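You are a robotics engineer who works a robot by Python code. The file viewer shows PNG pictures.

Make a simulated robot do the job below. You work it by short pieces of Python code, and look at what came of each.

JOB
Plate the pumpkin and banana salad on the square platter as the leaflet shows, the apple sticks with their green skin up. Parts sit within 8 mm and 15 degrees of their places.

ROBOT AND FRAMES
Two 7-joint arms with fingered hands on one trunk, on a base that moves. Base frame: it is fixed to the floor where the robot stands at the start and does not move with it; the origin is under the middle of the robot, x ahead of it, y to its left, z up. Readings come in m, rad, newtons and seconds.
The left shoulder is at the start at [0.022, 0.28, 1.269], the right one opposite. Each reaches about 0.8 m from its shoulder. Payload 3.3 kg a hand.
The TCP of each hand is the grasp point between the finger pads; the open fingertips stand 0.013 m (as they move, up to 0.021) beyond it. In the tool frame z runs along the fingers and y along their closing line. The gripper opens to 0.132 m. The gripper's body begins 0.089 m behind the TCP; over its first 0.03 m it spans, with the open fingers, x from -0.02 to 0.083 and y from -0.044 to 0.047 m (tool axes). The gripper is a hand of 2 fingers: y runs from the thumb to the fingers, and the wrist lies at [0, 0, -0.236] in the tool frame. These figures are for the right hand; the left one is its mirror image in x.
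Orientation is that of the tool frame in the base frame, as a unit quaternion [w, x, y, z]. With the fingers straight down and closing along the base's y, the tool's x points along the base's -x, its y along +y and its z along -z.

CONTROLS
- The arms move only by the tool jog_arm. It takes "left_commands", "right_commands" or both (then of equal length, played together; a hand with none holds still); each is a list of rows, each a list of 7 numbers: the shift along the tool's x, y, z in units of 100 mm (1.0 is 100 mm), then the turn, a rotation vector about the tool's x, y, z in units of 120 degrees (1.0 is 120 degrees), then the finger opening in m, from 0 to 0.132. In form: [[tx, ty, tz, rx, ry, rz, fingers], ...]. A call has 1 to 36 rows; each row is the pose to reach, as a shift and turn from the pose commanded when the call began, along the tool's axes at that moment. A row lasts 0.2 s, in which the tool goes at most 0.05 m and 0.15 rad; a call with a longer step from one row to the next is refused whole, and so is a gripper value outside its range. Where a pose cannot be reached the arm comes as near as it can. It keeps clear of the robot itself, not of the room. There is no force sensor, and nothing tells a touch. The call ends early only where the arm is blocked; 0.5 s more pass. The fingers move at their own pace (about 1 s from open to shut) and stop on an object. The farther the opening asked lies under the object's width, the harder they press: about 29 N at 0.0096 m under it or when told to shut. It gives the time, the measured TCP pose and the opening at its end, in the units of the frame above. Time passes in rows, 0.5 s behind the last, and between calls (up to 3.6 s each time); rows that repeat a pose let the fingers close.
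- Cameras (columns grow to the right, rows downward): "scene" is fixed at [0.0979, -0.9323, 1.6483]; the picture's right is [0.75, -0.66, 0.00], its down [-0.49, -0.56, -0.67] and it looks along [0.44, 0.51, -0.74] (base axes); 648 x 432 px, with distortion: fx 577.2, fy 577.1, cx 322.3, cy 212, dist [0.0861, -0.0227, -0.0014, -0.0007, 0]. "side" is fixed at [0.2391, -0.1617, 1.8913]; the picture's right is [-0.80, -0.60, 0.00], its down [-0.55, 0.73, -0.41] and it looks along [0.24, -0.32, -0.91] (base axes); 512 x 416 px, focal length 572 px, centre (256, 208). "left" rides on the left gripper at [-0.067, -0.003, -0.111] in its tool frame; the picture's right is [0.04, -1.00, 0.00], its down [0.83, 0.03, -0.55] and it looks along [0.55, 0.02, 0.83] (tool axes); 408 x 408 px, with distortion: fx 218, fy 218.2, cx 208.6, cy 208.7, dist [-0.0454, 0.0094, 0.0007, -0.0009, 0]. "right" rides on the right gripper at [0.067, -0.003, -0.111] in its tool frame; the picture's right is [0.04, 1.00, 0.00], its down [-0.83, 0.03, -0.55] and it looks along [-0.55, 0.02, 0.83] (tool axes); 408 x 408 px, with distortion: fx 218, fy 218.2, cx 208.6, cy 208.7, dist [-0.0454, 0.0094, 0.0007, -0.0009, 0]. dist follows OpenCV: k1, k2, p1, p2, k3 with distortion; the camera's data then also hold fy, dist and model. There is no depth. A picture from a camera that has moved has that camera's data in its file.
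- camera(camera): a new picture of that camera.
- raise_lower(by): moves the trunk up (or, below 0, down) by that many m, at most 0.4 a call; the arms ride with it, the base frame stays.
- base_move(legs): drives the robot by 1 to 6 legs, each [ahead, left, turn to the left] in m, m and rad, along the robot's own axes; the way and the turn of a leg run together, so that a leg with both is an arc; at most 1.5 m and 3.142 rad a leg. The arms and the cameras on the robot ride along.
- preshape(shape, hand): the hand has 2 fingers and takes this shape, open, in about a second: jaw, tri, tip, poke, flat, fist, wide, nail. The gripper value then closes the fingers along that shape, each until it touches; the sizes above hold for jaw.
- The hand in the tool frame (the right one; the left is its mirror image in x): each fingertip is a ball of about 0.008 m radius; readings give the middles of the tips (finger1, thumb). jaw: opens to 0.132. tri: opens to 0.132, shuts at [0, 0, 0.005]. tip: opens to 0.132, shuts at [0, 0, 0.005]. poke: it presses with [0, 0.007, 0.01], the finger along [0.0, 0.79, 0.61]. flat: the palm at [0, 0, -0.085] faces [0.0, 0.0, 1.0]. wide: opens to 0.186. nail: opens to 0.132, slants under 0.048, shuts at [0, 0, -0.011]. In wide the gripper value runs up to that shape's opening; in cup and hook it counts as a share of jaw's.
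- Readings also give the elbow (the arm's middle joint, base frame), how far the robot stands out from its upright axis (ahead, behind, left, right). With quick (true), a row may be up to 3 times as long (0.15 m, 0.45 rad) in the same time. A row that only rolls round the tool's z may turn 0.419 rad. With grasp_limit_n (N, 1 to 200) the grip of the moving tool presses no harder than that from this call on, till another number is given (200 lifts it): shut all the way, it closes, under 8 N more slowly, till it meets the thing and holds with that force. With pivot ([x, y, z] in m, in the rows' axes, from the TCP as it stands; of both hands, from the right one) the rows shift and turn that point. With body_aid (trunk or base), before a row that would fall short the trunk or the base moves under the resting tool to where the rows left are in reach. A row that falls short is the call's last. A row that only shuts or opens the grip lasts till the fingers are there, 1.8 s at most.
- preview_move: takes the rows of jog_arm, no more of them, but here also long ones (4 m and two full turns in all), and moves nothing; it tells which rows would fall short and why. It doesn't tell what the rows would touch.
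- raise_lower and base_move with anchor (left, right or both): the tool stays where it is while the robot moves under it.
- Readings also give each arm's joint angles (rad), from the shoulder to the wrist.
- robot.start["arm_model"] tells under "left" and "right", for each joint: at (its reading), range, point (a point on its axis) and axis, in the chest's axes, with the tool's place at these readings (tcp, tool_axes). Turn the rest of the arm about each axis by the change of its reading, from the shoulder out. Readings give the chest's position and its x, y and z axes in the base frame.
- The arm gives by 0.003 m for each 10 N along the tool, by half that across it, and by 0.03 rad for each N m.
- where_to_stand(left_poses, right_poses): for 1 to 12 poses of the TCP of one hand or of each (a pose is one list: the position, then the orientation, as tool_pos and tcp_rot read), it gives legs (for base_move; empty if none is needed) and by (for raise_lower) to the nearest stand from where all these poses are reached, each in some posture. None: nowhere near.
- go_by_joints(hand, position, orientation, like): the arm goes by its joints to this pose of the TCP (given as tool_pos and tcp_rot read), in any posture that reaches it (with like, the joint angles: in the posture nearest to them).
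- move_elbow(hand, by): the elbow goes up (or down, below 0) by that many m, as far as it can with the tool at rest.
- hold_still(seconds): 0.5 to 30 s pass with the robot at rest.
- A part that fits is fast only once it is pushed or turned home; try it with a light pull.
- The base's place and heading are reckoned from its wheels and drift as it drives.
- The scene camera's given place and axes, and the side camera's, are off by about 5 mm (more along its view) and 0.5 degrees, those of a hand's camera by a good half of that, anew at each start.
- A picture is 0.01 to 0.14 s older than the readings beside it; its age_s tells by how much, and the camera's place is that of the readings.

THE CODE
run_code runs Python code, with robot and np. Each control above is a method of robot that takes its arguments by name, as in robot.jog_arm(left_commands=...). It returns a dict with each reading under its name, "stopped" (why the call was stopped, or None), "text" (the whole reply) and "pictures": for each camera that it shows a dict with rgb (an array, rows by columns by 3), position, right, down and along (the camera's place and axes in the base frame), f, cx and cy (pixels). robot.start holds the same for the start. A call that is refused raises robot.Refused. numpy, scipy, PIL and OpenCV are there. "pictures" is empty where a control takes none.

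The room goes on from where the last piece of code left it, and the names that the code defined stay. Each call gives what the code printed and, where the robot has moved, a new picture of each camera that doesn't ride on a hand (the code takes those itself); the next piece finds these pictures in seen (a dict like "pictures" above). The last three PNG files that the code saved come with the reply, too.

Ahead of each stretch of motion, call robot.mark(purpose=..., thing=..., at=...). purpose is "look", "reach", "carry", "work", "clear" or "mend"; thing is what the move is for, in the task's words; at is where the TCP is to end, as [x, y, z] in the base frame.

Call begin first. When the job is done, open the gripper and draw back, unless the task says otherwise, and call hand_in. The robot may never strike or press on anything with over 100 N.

Request:
begin()

```text
The code runs in /workdir/runs/start0.
t: 0.0
left_tool_pos: [0.2808, -0.0424, 1.2613]
left_tcp_rot: [-0.001, 0.0, 1.0, 0.001]
left_finger_gap: 0.132
left_shape: jaw
left_fingertips: [[-0.0005, 0.0737, 0.0055], [-0.0006, -0.0749, 0.0054]]
left_joint angles: [2.826, -0.323, -2.075, 1.299, -0.698, 1.356, -1.169]
left_elbow: [0.1216, 0.1629, 1.5198]
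right_tool_pos: [0.316, -0.3441, 1.0775]
right_tcp_rot: [0.0, 0.0, 1.0, 0.0]
right_finger_gap: 0.132
right_shape: jaw
right_fingertips: [[-0.0001, 0.0737, 0.0054], [-0.0004, -0.0742, 0.0054]]
right_joint angles: [-0.487, 2.428, 0.543, 2.196, -0.995, 0.49, 1.222]
right_elbow: [0.1553, -0.4603, 1.4597]
trunk travel left (down, up): [-0.55, 0.211]
robot x, y, heading: [0.002, -0.0004, -0.0]
stands out: [0.372, 0.28, 0.343, 0.536]
chest position: [0.0046, -0.0025, 1.2679]
chest axes: [[0.9999, 0.0, -0.0132], [0.0, 1.0, 0.002], [0.0132, -0.002, 0.9999]]
at 0 s; pictures: scene, side
```

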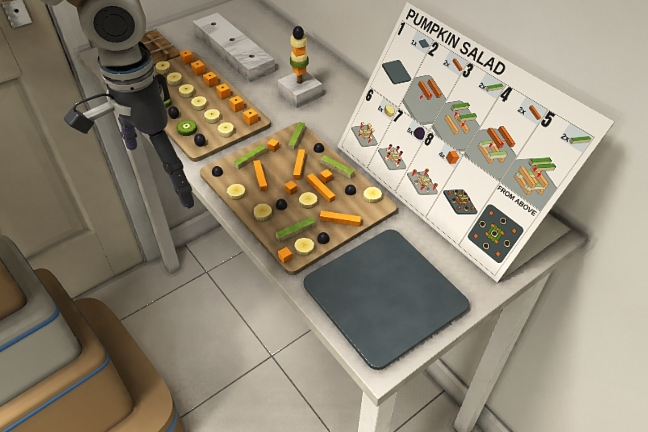

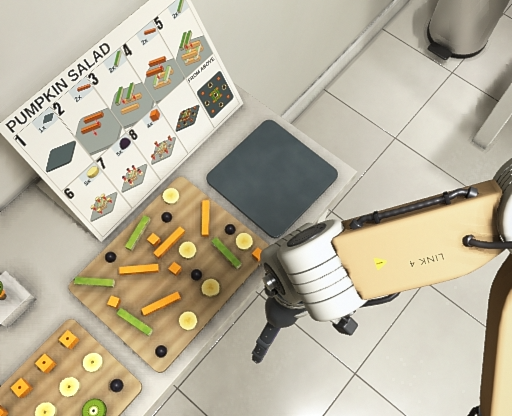

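```python
from PIL import Image
import cv2, json
print(robot.start.keys())
P={}
for c in ['scene','side','left','right']:
    r=robot.camera(camera=c)
    p=r['pictures'][c]; P[c]=p
    print(c,{k:(v if k!='rgb' else v.shape) for k,v in p.items()})
    Image.fromarray(p['rgb']).save(f'{c}0.png')
im=Image.fromarray(P['scene']['rgb']).crop((330,0,630,290)).resize((1200,1160),Image.LANCZOS); im.save('leaf.png')
Image.fromarray(P['right']['rgb']).resize((816,816),Image.LANCZOS).save('r.png')
Image.fromarray(P['left']['rgb']).resize((816,816),Image.LANCZOS).save('l.png')
print(robot.start['arm_model'])
```

```text
dict_keys(['stopped', 'text', 't', 'left_tool_pos', 'left_tcp_rot', 'left_finger_gap', 'left_shape', 'left_fingertips', 'left_joint angles', 'left_elbow', 'right_tool_pos', 'right_tcp_rot', 'right_finger_gap', 'right_shape', 'right_fingertips', 'right_joint angles', 'right_elbow', 'trunk travel left (down, up)', 'robot x, y, heading', 'stands out', 'chest position', 'chest axes', 'pictures', 'arm_model'])
scene {'position': array([ 0.0979, -0.9323,  1.6483]), 'right': array([ 0.7543, -0.6565,  0.    ]), 'down': array([-0.4862, -0.5587, -0.6719]), 'along': array([ 0.4411,  0.5068, -0.7407]), 'f': 577.2, 'cx': 322.3, 'cy': 212.0, 'fy': 577.1, 'dist': array([ 0.0861, -0.0227, -0.0014, -0.0007,  0.    ]), 'model': 'radial', 'age_s': 0.083, 'rgb': (432, 648, 3)}
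side {'position': array([ 0.2391, -0.1617,  1.8913]), 'right': array([-0.7978, -0.6029,  0.    ]), 'down': array([-0.5511,  0.7292, -0.4055]), 'along': array([ 0.2445, -0.3235, -0.9141]), 'f': 571.5, 'cx': 256.0, 'cy': 208.0, 'age_s': 0.093, 'rgb': (416, 512, 3)}
left {'position': array([ 0.3485, -0.0466,  1.3735]), 'right': array([-0.0397, -0.9993, -0.0031]), 'down': array([-0.8319,  0.0313,  0.5539]), 'along': array([-0.5534,  0.0246, -0.8325]), 'f': 218.0, 'cx': 208.6, 'cy': 208.7, 'fy': 218.2, 'dist': array([-0.0454,  0.0094,  0.0007, -0.0009,  0.    ]), 'model': 'radial', 'age_s': 0.101, 'rgb': (408, 408, 3)}
right {'position': array([ 0.2479, -0.3463,  1.1869]), 'right': array([-4.000e-02,  9.992e-01,  9.000e-04]), 'down': array([0.8337, 0.0329, 0.5513]), 'along': array([ 0.5507,  0.0228, -0.8343]), 'f': 218.0, 'cx': 208.6, 'cy': 208.7, 'fy': 218.2, 'dist': array([-0.0454,  0.0094,  0.0007, -0.0009,  0.    ]), 'model': 'radial', 'age_s': 0.094, 'rgb': (408, 408, 3)}
{'left': {'at': [2.82482, -0.32254, -2.07607, 1.29905, -0.69778, 1.35595, -1.16867], 'range': [[-1.15192, 2.96706], [-0.40143, 2.56563], [-2.56563, 2.56563], [0.03491, 2.51327], [-1.46608, 1.46608], [-2.00713, 2.00713], [-3.00197, 3.00197]], 'point': [[0.0167, 0.2167, 0.0005], [0.0167, 0.2828, 0.0004], [0.0423, 0.2552, 0.0792], [0.1126, 0.1675, 0.2516], [0.2048, -0.01, 0.2488], [0.2686, -0.0371, 0.2347], [0.2694, -0.0373, 0.1797]], 'axis': [[0.0, -1.0, 0.002], [-0.9511, 0.0006, 0.309], [-0.293, 0.3151, -0.9027], [0.8796, 0.4588, -0.1254], [-0.1818, 0.0806, -0.98], [0.3916, 0.9201, 0.003], [-0.0147, 0.0029, 0.9999]], 'slides': [False, False, False, False, False, False, False], 'tcp': [0.2721, -0.0378, -0.0016], 'tool_axes': [[-0.9999, 0.0002, -0.0147], [0.0002, 1.0, -0.0029], [0.0147, -0.0029, -0.9999]]},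 'right': {'at': [-0.48695, 2.42793, 0.54227, 2.19615, -0.99571, 0.49061, 1.22103], 'range': [[-1.15192, 2.96706], [-0.40143, 2.56563], [-2.56563, 2.56563], [0.03491, 2.51327], [-1.46608, 1.46608], [-2.00713, 2.00713], [-3.00197, 3.00197]], 'point': [[0.0167, -0.2116, 0.0013], [0.0167, -0.2777, 0.0015], [0.0474, -0.3347, 0.06], [0.1451, -0.4569, 0.1938], [0.2745, -0.3271, 0.1137], [0.3067, -0.3387, 0.0517], [0.3075, -0.3389, -0.0033]], 'axis': [[0.0, -1.0, 0.002], [-0.885, 0.001, 0.4657], [0.352, -0.6532, 0.6703], [-0.1955, 0.6491, 0.7352], [0.8213, -0.3013, 0.4845], [0.3434, 0.9392, 0.002], [0.0149, -0.0033, -0.9999]], 'slides': [False, False, False, False, False, False, False], 'tcp': [0.3102, -0.3395, -0.1846], 'tool_axes': [[-0.9999, 0.0008, -0.0149], [0.0009, 1.0, -0.0033], [0.0149, -0.0033, -0.9999]]}}
at 0 s; pictures: leaf.png, r.png, l.png
```

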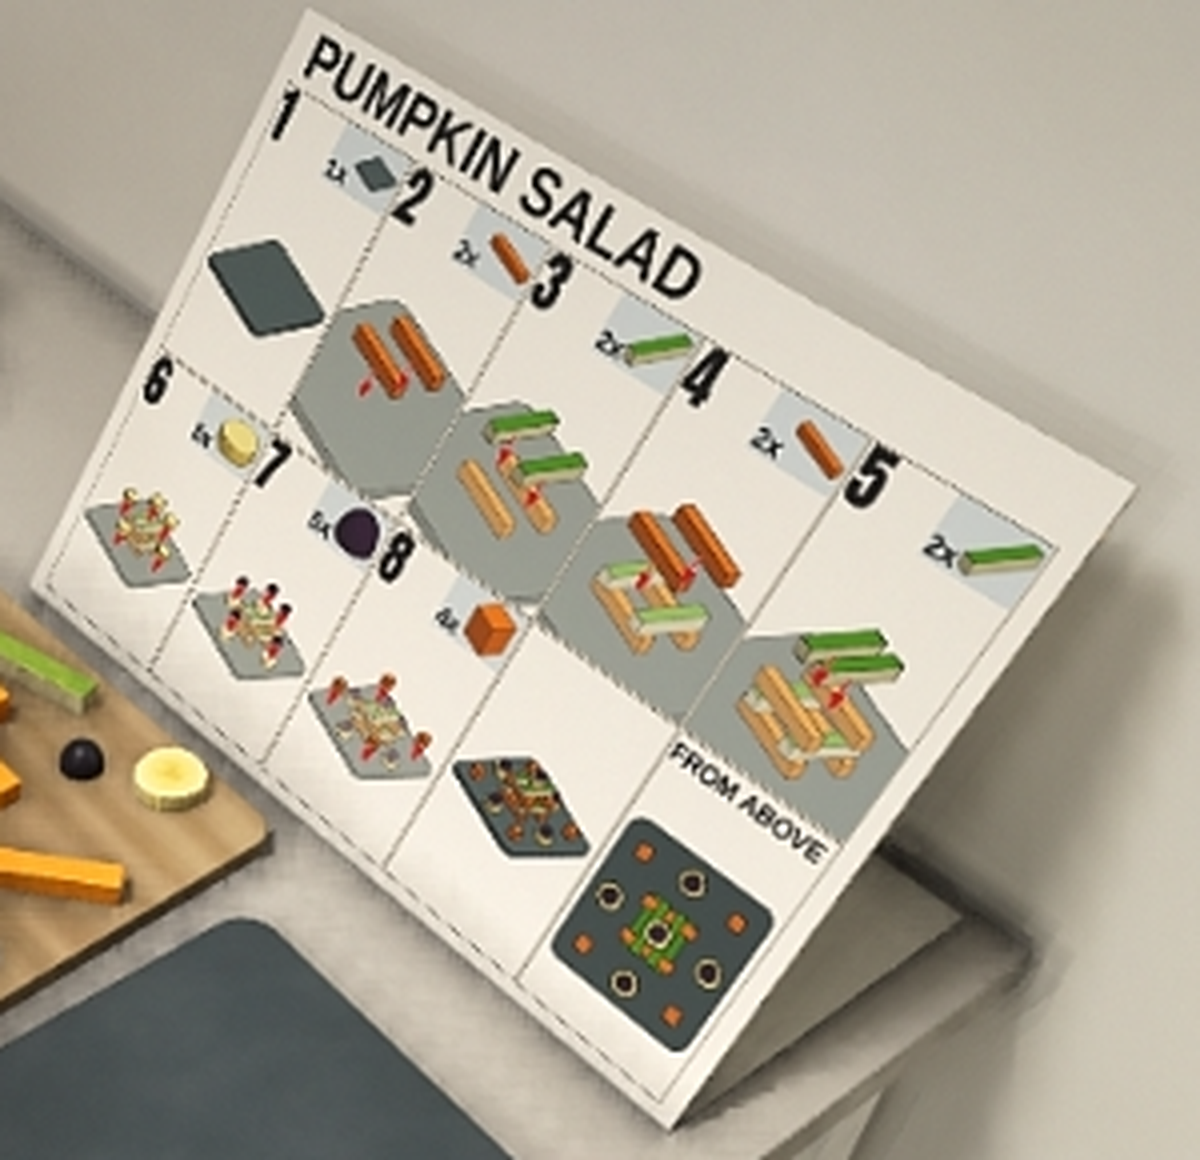

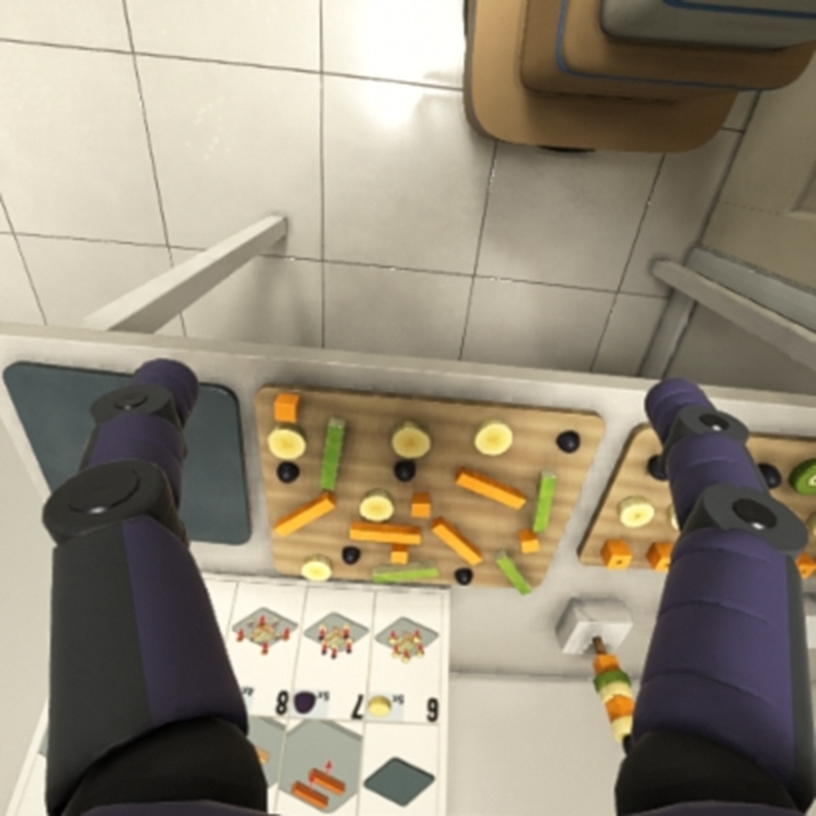

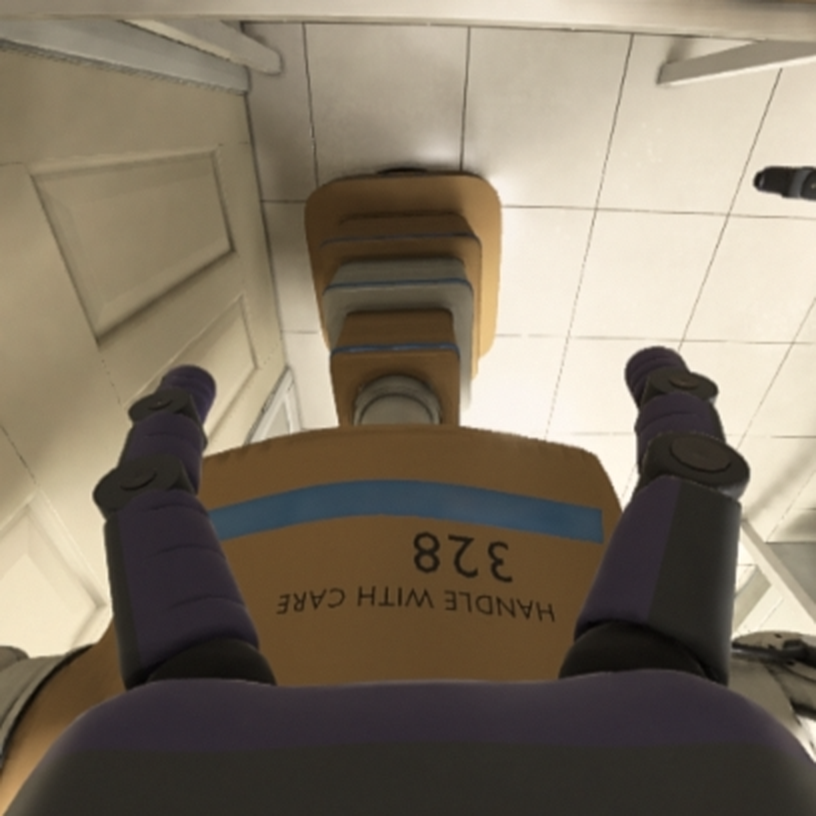

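```python
def grab(c,n=1):
    acc=None
    for i in range(n):
        p=robot.camera(camera=c)['pictures'][c]
        a=p['rgb'].astype(np.float32)
        acc=a if acc is None else acc+a
    p=dict(p); p['img']=acc/n; p['rgb']=np.clip(acc/n+0.5,0,255).astype(np.uint8)
    return p
a=grab('scene');b=grab('scene')
print(np.abs(a['img']-b['img']).mean())
P0={c:grab(c,8) for c in ['scene','side','right']}
def zoom(p,box,s,name,grid=None):
    from PIL import ImageDraw
    x0,y0,x1,y1=box
    im=Image.fromarray(p['rgb']).crop(box).resize((int((x1-x0)*s),int((y1-y0)*s)),Image.BICUBIC)
    if grid:
        d=ImageDraw.Draw(im)
        for x in range((x0//grid+1)*grid,x1,grid):
            d.line([((x-x0+.5)*s,0),((x-x0+.5)*s,8)],fill=(255,0,0)); d.text(((x-x0+.5)*s+2,8),str(x),fill=(255,0,0))
        for y in range((y0//grid+1)*grid,y1,grid):
            d.line([(0,(y-y0+.5)*s),(8,(y-y0+.5)*s)],fill=(255,0,0)); d.text((9,(y-y0+.5)*s-5),str(y),fill=(255,0,0))
    im.save(name); return im
zoom(P0['scene'],(190,110,480,380),4,'a.png',20)
zoom(P0['side'],(60,110,350,380),4,'b.png',20)
zoom(P0['side'],(0,0,250,250),5,'c.png',20)
```

```text
0.7993613
at 0 s; pictures: a.png, b.png, c.png
```

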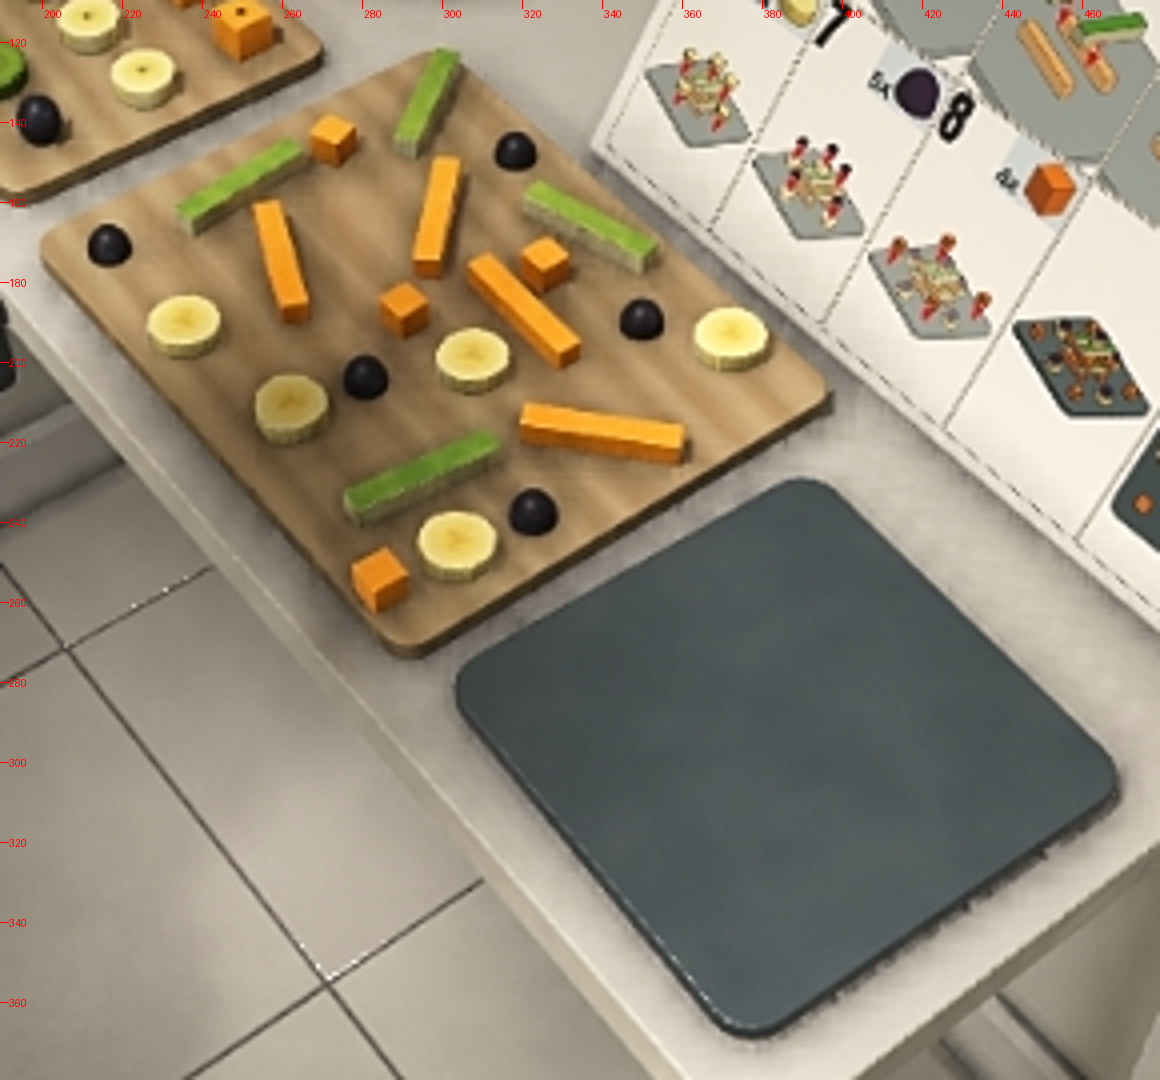

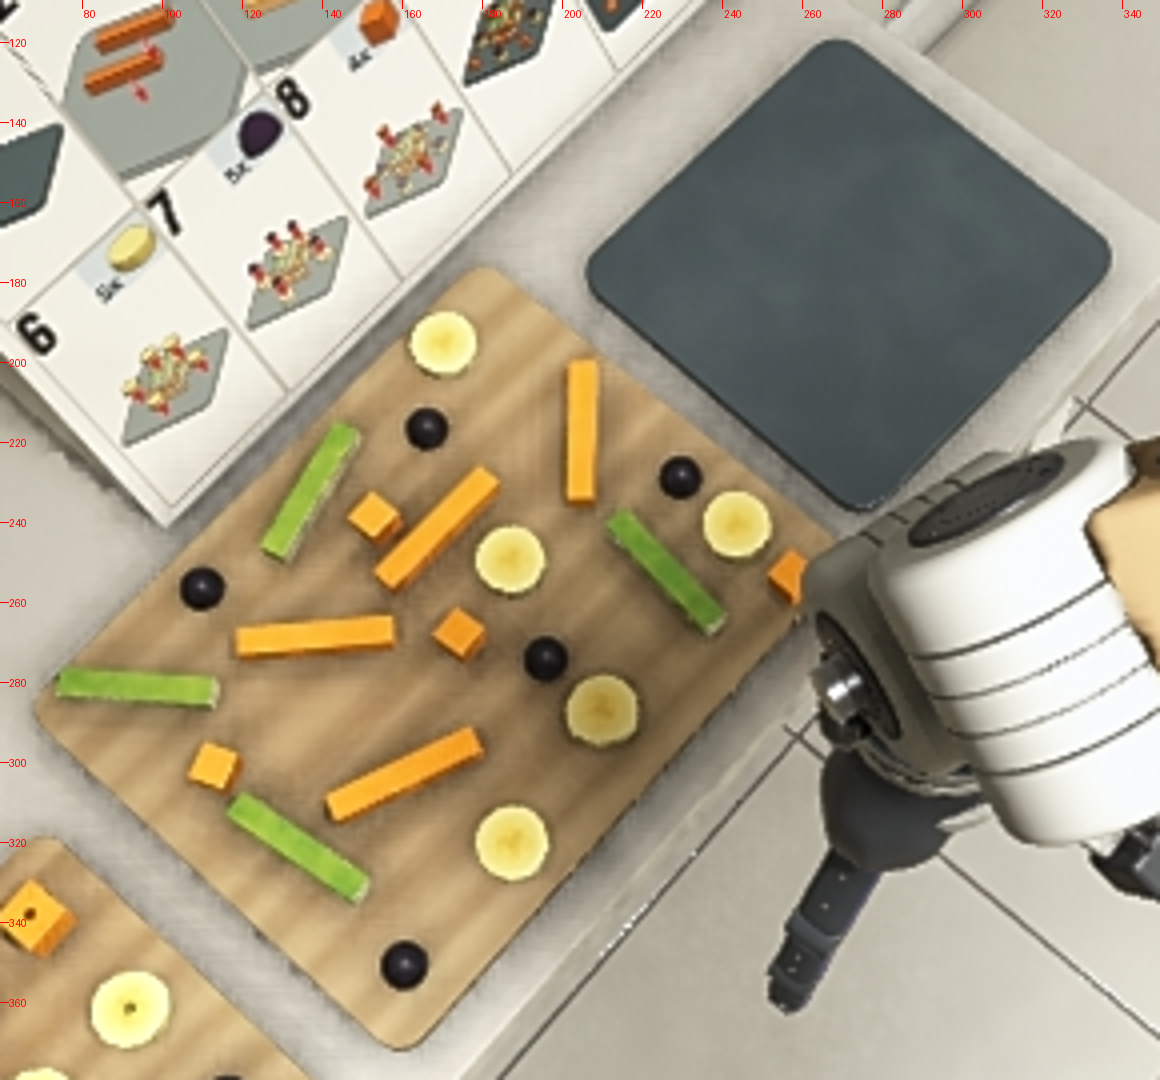

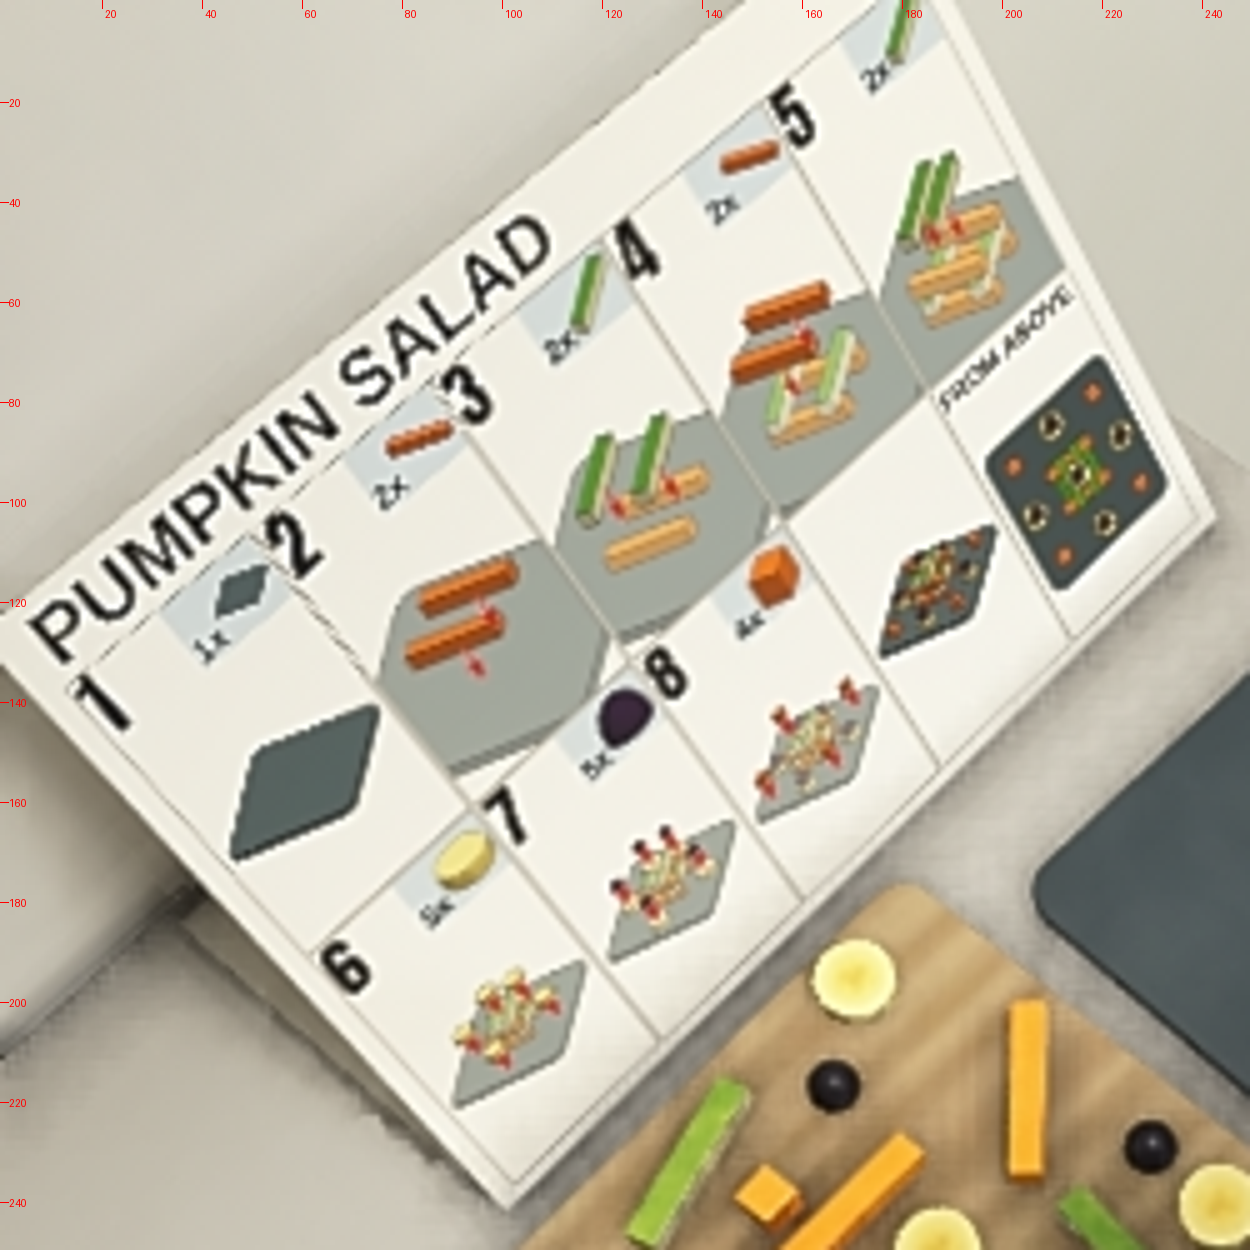

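```python
from scipy.spatial.transform import Rotation as Rot
from scipy.optimize import least_squares
np.set_printoptions(precision=4,suppress=True,linewidth=150)
def KD(p):
    K=np.array([[p['f'],0,p['cx']],[0,p.get('fy',p['f']),p['cy']],[0,0,1.]])
    D=np.array(p.get('dist',np.zeros(5)),float); return K,D
def Rc(p):
    M=np.array([p['right'],p['down'],p['along']],float)
    U,S,V=np.linalg.svd(M); return U@V
def proj(p,X):
    X=np.atleast_2d(np.array(X,float)); K,D=KD(p)
    c=(X-p['position'])@Rc(p).T
    x=c[:,0]/c[:,2];y=c[:,1]/c[:,2];r2=x*x+y*y
    k=1+D[0]*r2+D[1]*r2**2+D[4]*r2**3
    xd=x*k+2*D[2]*x*y+D[3]*(r2+2*x*x); yd=y*k+D[2]*(r2+2*y*y)+2*D[3]*x*y
    return np.c_[K[0,0]*xd+K[0,2],K[1,1]*yd+K[1,2]]
def ray(p,uv):
    K,D=KD(p); uv=np.array(uv,float).reshape(-1,1,2)
    n=cv2.undistortPoints(uv,K,D).reshape(-1,2)
    d=np.c_[n,np.ones(len(n))]@Rc(p); return d/np.linalg.norm(d,axis=1)[:,None]
def onz(p,uv,z):
    d=ray(p,uv); t=(z-p['position'][2])/d[:,2]; return p['position']+d*t[:,None]
def tri(obs):
    A=np.zeros((3,3));b=np.zeros(3)
    for p,uv in obs:
        d=ray(p,uv)[0];M=np.eye(3)-np.outer(d,d);A+=M;b+=M@p['position']
    X=np.linalg.solve(A,b)
    return X,[ (proj(p,X)[0]-uv).round(1) for p,uv in obs]
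A=lambda x,y:(190+x/4-.5,110+y/4-.5)
B=lambda x,y:(60+x/4-.5,110+y/4-.5)
Rr=lambda x,y:(x/2-.5,y/2-.5)
pts={'b1':(A(184,320),B(512,843),Rr(493,438)),'b2':(A(291,401),B(602,710),Rr(410,440)),'b3':(A(472,353),B(510,559),Rr(376,506)),'b4':(A(457,538),B(737,524),Rr(286,441)),'b5':(A(731,332),B(443,343),Rr(316,569)),
'g1':(A(109,245),B(404,965),Rr(568,441)),'g2':(A(365,377),B(546,659),Rr(404,470)),'g3':(A(533,512),B(681,477),Rr(288,472)),'g4':(A(641,319),B(427,429),Rr(351,555)),'g5':(A(515,151),B(202,588),Rr(464,576))}
for k,(a,b,c) in pts.items():
    print(k,*tri([(P0['scene'],a),(P0['side'],b)]),'|',*tri([(P0['scene'],a),(P0['side'],b),(P0['right'],c)]))
```

```text
b1 [ 0.4685 -0.2693  0.8926] [array([ 1.7, -1. ]), array([1.2, 1.7])] | [ 0.4677 -0.2704  0.8885] [array([1.9, 1.1]), array([2.2, 2. ]), array([1.7, 2.7])]
b2 [ 0.4755 -0.3403  0.8911] [array([ 1.6, -0.9]), array([1.1, 1.5])] | [ 0.4742 -0.3415  0.8874] [array([1.6, 1.2]), array([2.2, 2. ]), array([1.5, 3. ])]
b3 [ 0.5549 -0.3706  0.8914] [array([ 1.5, -0.9]), array([1. , 1.4])] | [ 0.5542 -0.3718  0.887 ] [array([1.7, 1.3]), array([1.9, 2. ]), array([1.3, 2.6])]
b4 [ 0.4817 -0.4481  0.8899] [array([ 1.8, -1. ]), array([1.1, 1.5])] | [ 0.48   -0.4492  0.8868] [array([1.5, 1. ]), array([2.2, 2.2]), array([1.1, 3. ])]
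b5 [ 0.6533 -0.4367  0.8894] [array([ 1.1, -0.7]), array([0.7, 1.1])] | [ 0.6529 -0.4384  0.8858] [array([1.5, 1.3]), array([1.7, 1.4]), array([1.3, 2.1])]
g1 [ 0.473  -0.201   0.8876] [array([ 1.6, -0.9]), array([1.2, 1.6])] | [ 0.4726 -0.2017  0.8825] [array([2.1, 1.4]), array([2.1, 2. ]), array([1.9, 2.5])]
g2 [ 0.513  -0.3448  0.884 ] [array([ 1.5, -0.9]), array([1. , 1.4])] | [ 0.5121 -0.346   0.8808] [array([1.6, 0.9]), array([1.9, 1.7]), array([1.3, 2.2])]
g3 [ 0.5196 -0.4533  0.8818] [array([ 1.6, -1. ]), array([1. , 1.4])] | [ 0.5186 -0.4543  0.8799] [array([1.6, 0.3]), array([1.8, 1.7]), array([0.9, 1.8])]
g4 [ 0.6323 -0.3992  0.8832] [array([ 1.1, -0.7]), array([0.7, 1.1])] | [ 0.632  -0.4005  0.8807] [array([1.4, 0.7]), array([1.5, 1.2]), array([1.1, 1.5])]
g5 [ 0.662  -0.2749  0.8864] [array([ 1. , -0.6]), array([0.7, 1.1])] | [ 0.6628 -0.2755  0.8817] [array([1.5, 1.1]), array([1.2, 1.4]), array([1.1, 1.7])]
at 0 s; pictures: none, as the robot has not moved
```

```python
L=lambda x,y:(330+x/4-.5,y/4-.5)
C=lambda x,y:(x/5-.5,y/5-.5)
BL=tri([(P0['scene'],L(30,590)),(P0['side'],C(507,1210))]);BR=tri([(P0['scene'],L(672,1130)),(P0['side'],C(1217,516))])
print(BL,BR)
m1=tri([(P0['scene'],L(288,83)),(P0['side'],C(68,683))]); print(m1)
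m2=tri([(P0['scene'],L(870,437)),(P0['side'],C(765,103))]); print(m2)
o=BL[0]; ex=BR[0]-o; W=np.linalg.norm(ex); ex/=W
n=np.cross(ex,(m1[0]+m2[0])/2-o); n/=np.linalg.norm(n); ey=np.cross(n,ex); print(W,ex,ey,n)
def onplane(p,uv,o,n):
    d=ray(p,uv); t=((o-p['position'])@n)/(d@n); return p['position']+d*t[:,None]
TL=onplane(P0['scene'],L(306,8),o,n)[0];TR=onplane(P0['scene'],L(1138,486),o,n)[0];print(TL,TR,(TL-o)@ey,(TR-o)@ey)
def rect(p,o,ex,ey,u0,u1,v0,v1,res,interp=cv2.INTER_CUBIC):
    us=np.arange(u0,u1,res);vs=np.arange(v1,v0,-res)
    U,V=np.meshgrid(us,vs); X=o+U.reshape(-1,1)*ex+V.reshape(-1,1)*ey
    uv=proj(p,X).astype(np.float32)
    return np.clip(cv2.remap(p['img'] if 'img' in p else p['rgb'],uv[:,0].reshape(U.shape),uv[:,1].reshape(U.shape),interp),0,255).astype(np.uint8)
Image.fromarray(rect(P0['scene'],o,ex,ey,-.01,W+.01,-.01,.31,.0003)).save('a.png')
Image.fromarray(rect(P0['side'],o,ex,ey,-.01,W+.01,-.01,.31,.0003)).save('b.png')
Lo,Lx,Ly,Ln=o,ex,ey,n
```

```text
(array([ 0.7014, -0.2879,  0.8734]), [array([ 1.2, -0.8]), array([0.8, 1.3])]) (array([ 0.6814, -0.7025,  0.8662]), [array([ 1.4, -0.9]), array([0.6, 1.1])])
(array([ 0.8316, -0.3059,  1.1067]), [array([ 0.4, -0.3]), array([0.3, 0.5])])
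(array([ 0.8164, -0.6215,  1.1006]), [array([ 0.1, -0.1]), array([0. , 0.1])])
0.4152258449490966 [-0.0481 -0.9987 -0.0173] [ 0.4884 -0.0386  0.8718] [-0.8713  0.0335  0.4896]
[ 0.8465 -0.2977  1.1325] [ 0.827  -0.7127  1.126 ] 0.2971493836190203 0.2980037133879135
at 0 s; pictures: a.png, b.png
```

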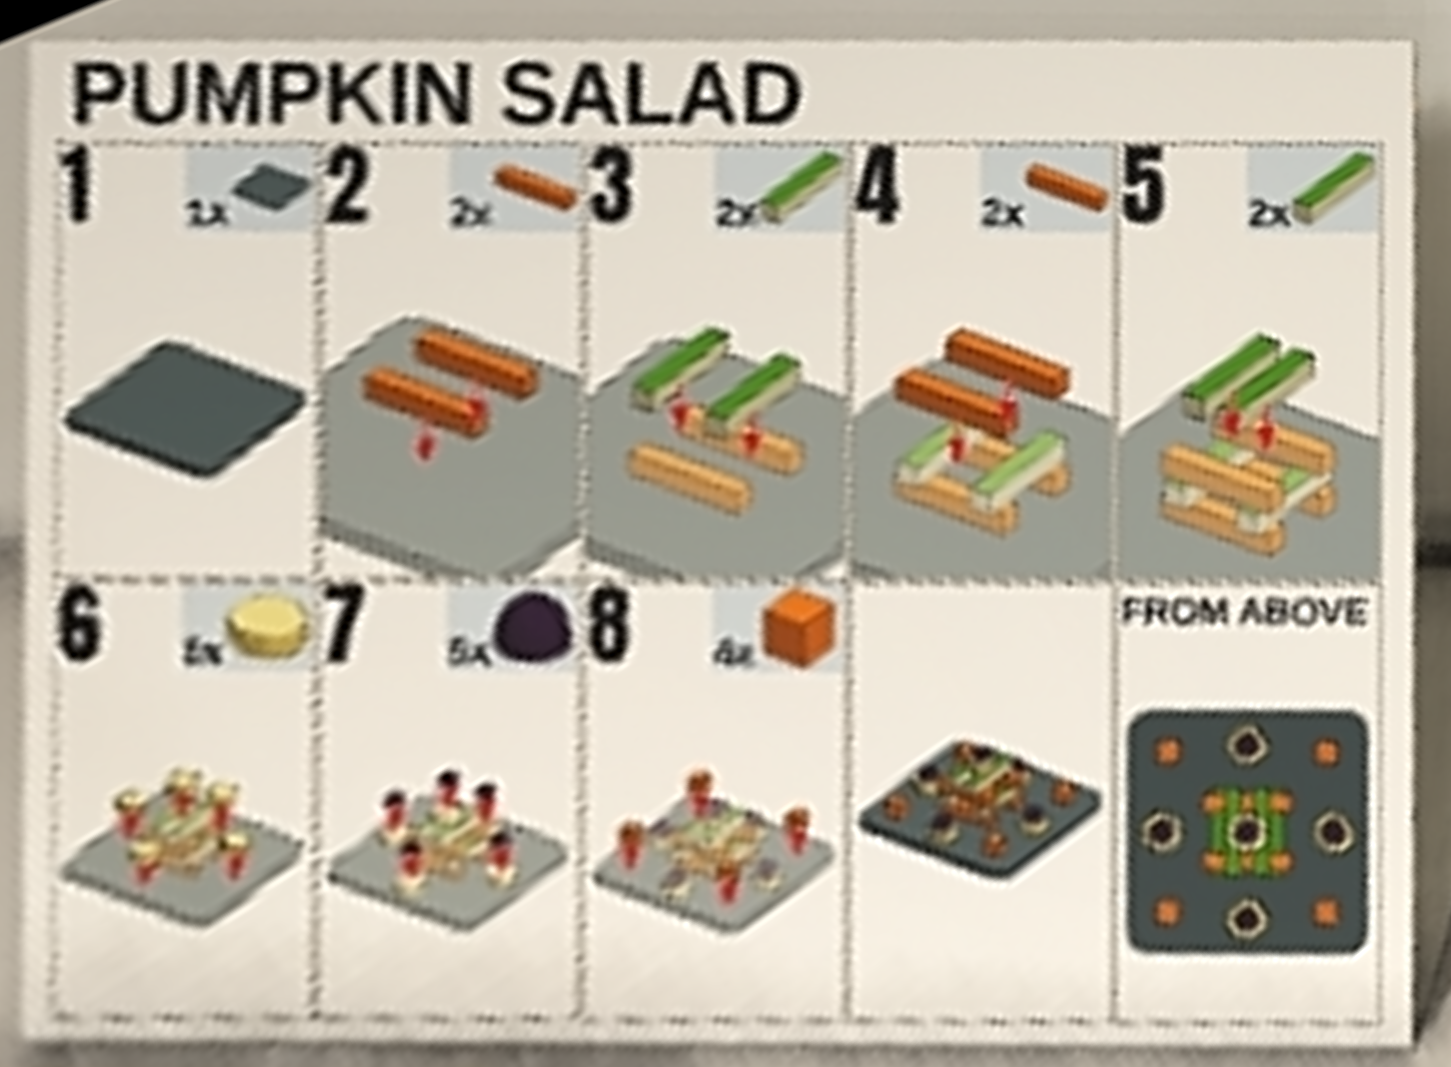

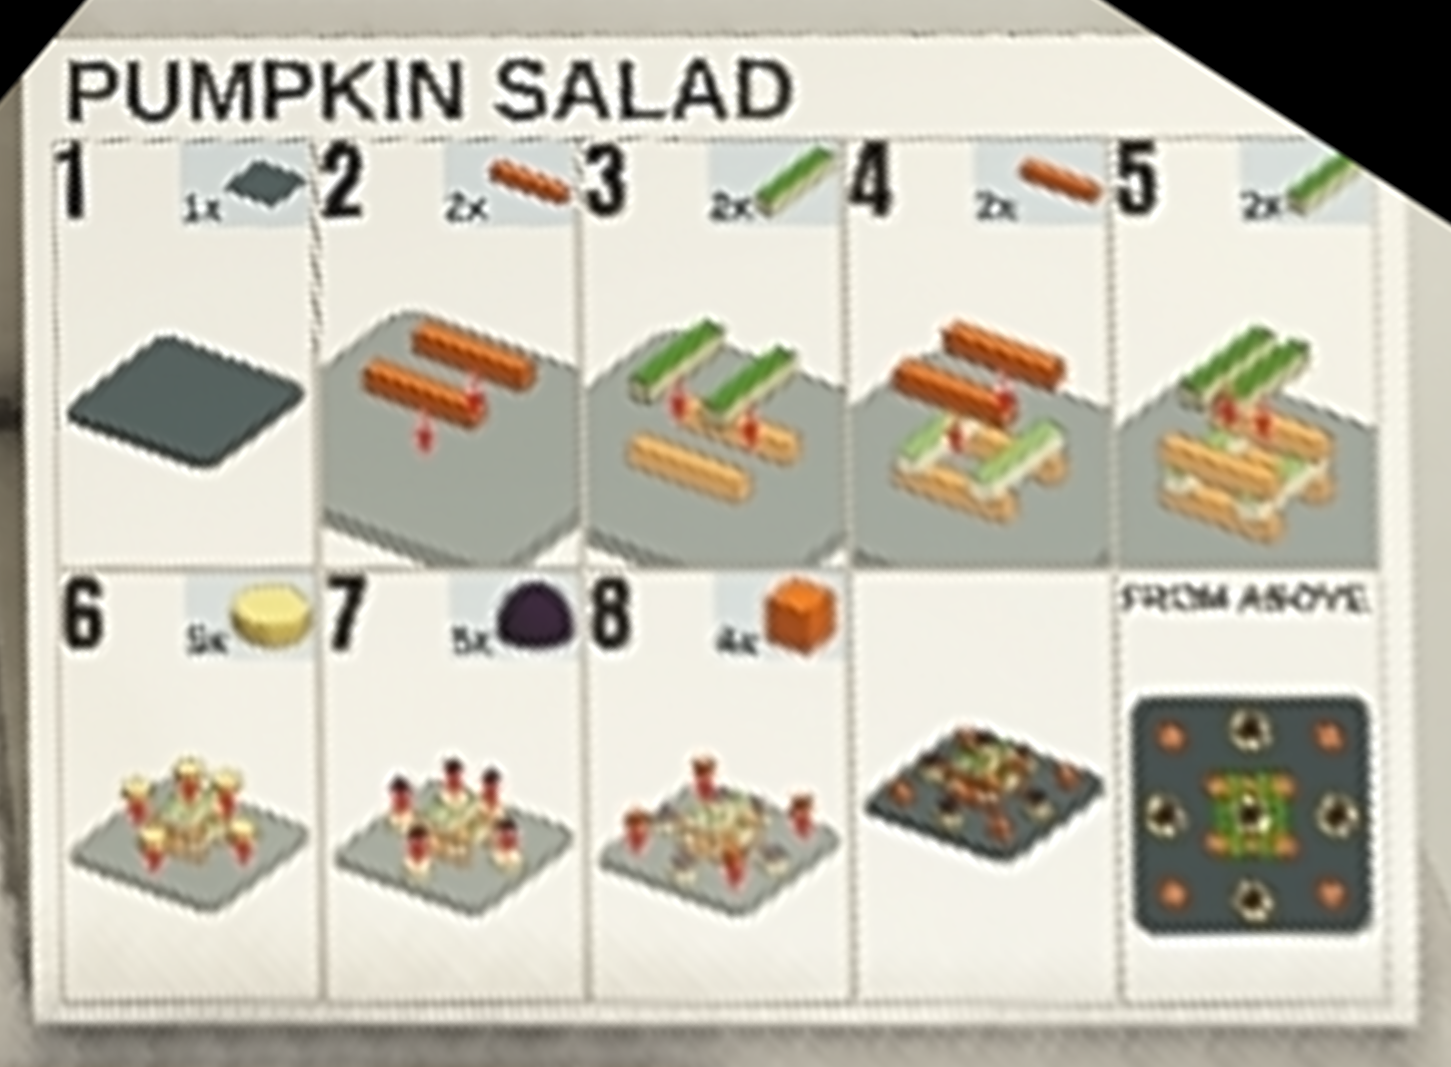

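```python
from PIL import ImageDraw
def top(p,z,x0,x1,y0,y1,res,grid=0.02,marks=None):
    # picture up = +x, right = -y
    im=rect(p,np.array([0,0,z]),np.array([0,-1.,0]),np.array([1.,0,0]),-y1,-y0,x0,x1,res)
    im=Image.fromarray(im); d=ImageDraw.Draw(im)
    if grid:
        for x in np.arange(np.ceil(x0/grid)*grid,x1,grid):
            v=(x1-x)/res; d.line([(0,v),(10,v)],fill=(255,0,0)); d.text((12,v-5),f'{x:.3f}',fill=(255,0,0))
        for y in np.arange(np.ceil(y0/grid)*grid,y1,grid):
            u=(y1-y)/res; d.line([(u,0),(u,10)],fill=(255,0,0)); d.text((u-15,12),f'{y:.3f}',fill=(255,0,0))
    if marks is not None:
        for m in marks:
            m=np.atleast_2d(m); q=[((y1-a[1])/res,(x1-a[0])/res) for a in m]
            if len(q)==1:
                u,v=q[0]; d.line([(u-6,v),(u+6,v)],fill=(255,0,255)); d.line([(u,v-6),(u,v+6)],fill=(255,0,255))
            else: d.line(q,fill=(255,0,255))
    return im
top(P0['scene'],0.875,0.40,0.72,-0.74,-0.14,0.0004).save('a.png')
top(P0['side'],0.875,0.40,0.72,-0.74,-0.14,0.0004).save('b.png')
a=rect(P0['scene'],Lo,Lx,Ly,0.32,0.41,0.015,0.105,.00012);b=rect(P0['side'],Lo,Lx,Ly,0.32,0.41,0.02,0.11,.00012)
Image.fromarray(np.hstack([a[:750],b[:750]])).save('c.png')
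```

```text
at 0 s; pictures: a.png, b.png, c.png
```

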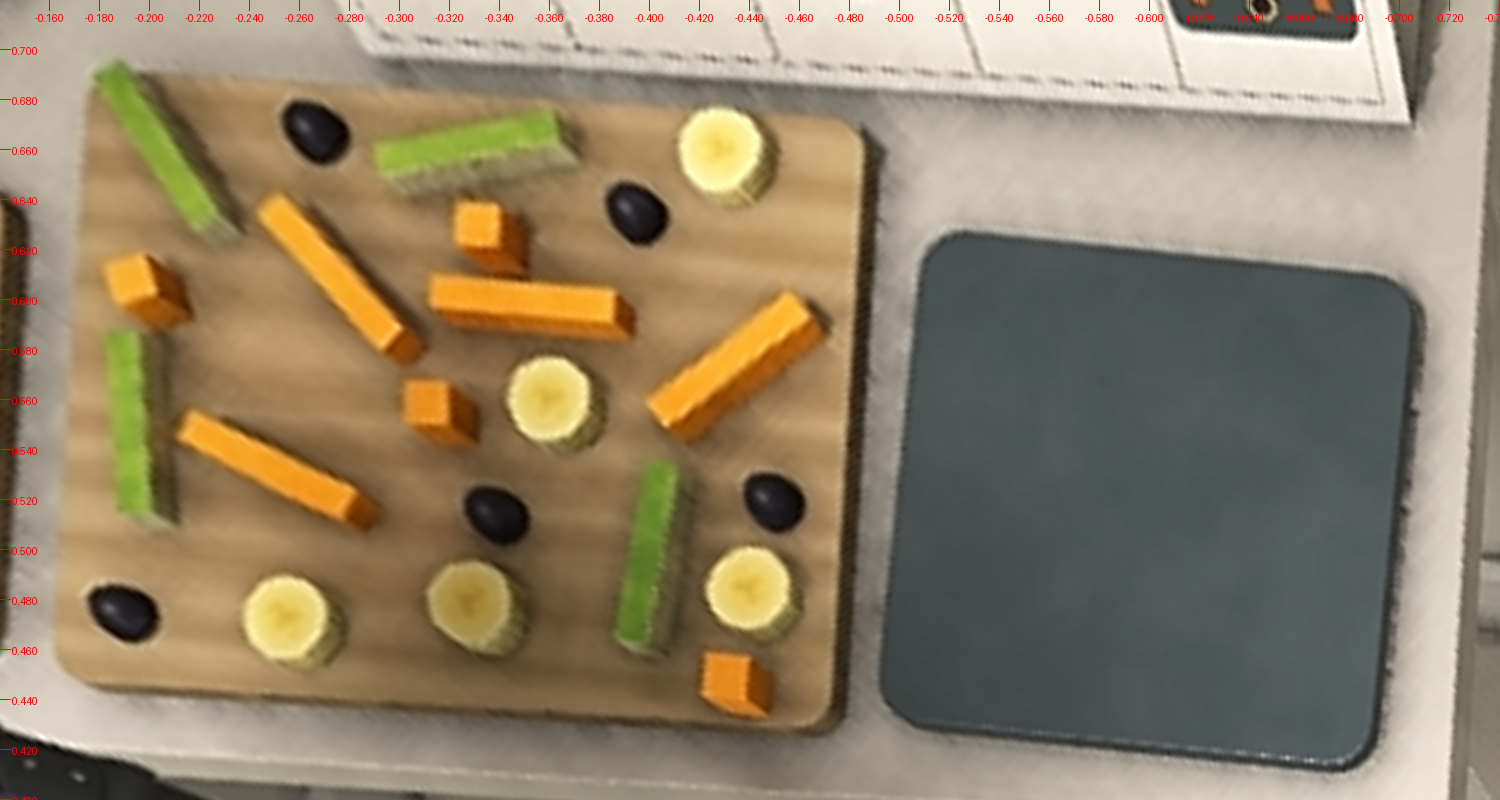

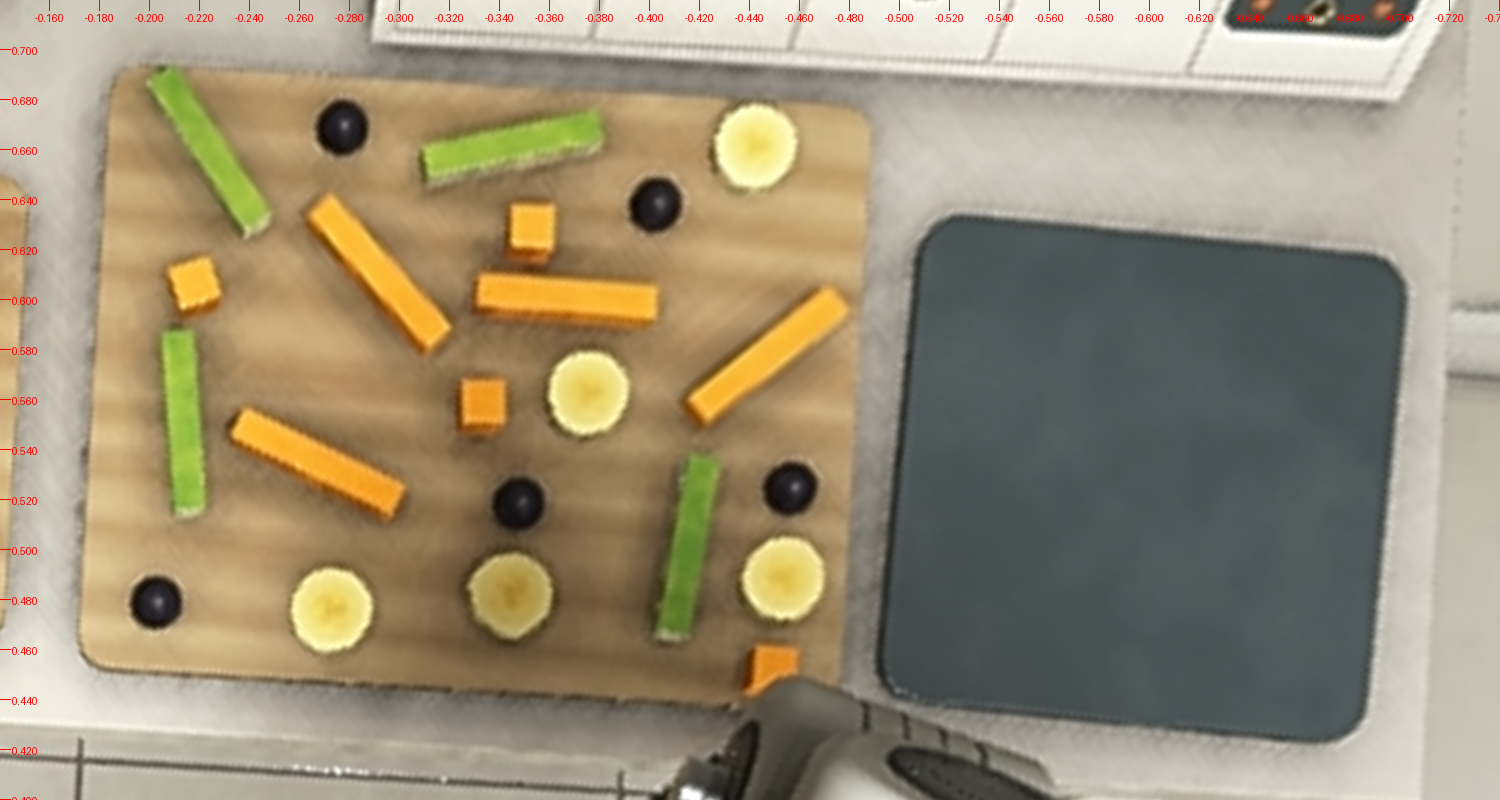

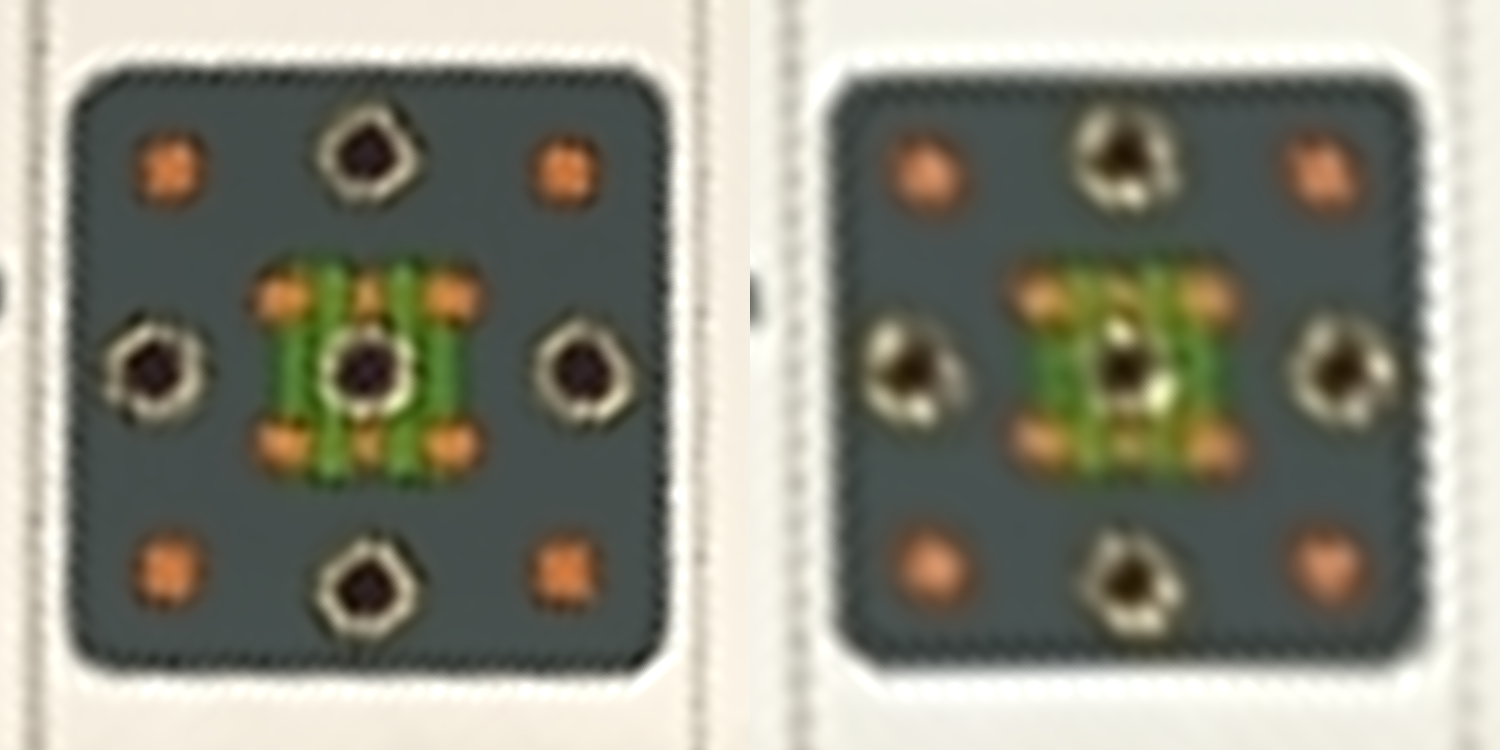

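```python
def Rz(psi):
    return Rot.from_euler('z',psi,degrees=True).as_matrix()@np.diag([-1.,1,-1])
def quat(R):
    q=Rot.from_matrix(R).as_quat(); return [float(q[3]),float(q[0]),float(q[1]),float(q[2])]
def Rq(q): return Rot.from_quat([q[1],q[2],q[3],q[0]]).as_matrix()
keyposes=[(0.658,-0.222,0.89,33),(0.66,-0.344,0.89,-78),(0.654,-0.437,0.89,0),(0.473,-0.2,0.89,0),(0.447,-0.445,0.89,0),(0.585,-0.67,0.885,-5),(0.455,-0.66,0.885,-5),(0.52,-0.67,0.885,-95),(0.525,-0.6,1.0,-95),(0.658,-0.222,0.97,33),(0.53,-0.266,0.89,64),(0.525,-0.6,0.9,85)]
r=robot.where_to_stand(right_poses=[[x,y,z]+quat(Rz(a)) for x,y,z,a in keyposes]); print(r['text'])
top(P0['left'] if 'left' in P0 else P['left'],0.0,-0.5,0.9,-1.0,0.7,0.0015,grid=0.1).save('a.png')
top(P0['right'],0.0,-0.5,0.9,-1.0,0.7,0.0015,grid=0.1).save('b.png')
Image.fromarray(P0['scene']['rgb']).resize((1296,864),Image.BICUBIC).save('c.png')
```

```text
legs: [[0.225, -0.075, 0.0]]
by: 0.0
at 0 s; pictures: scene, side, a.png, b.png, c.png
```

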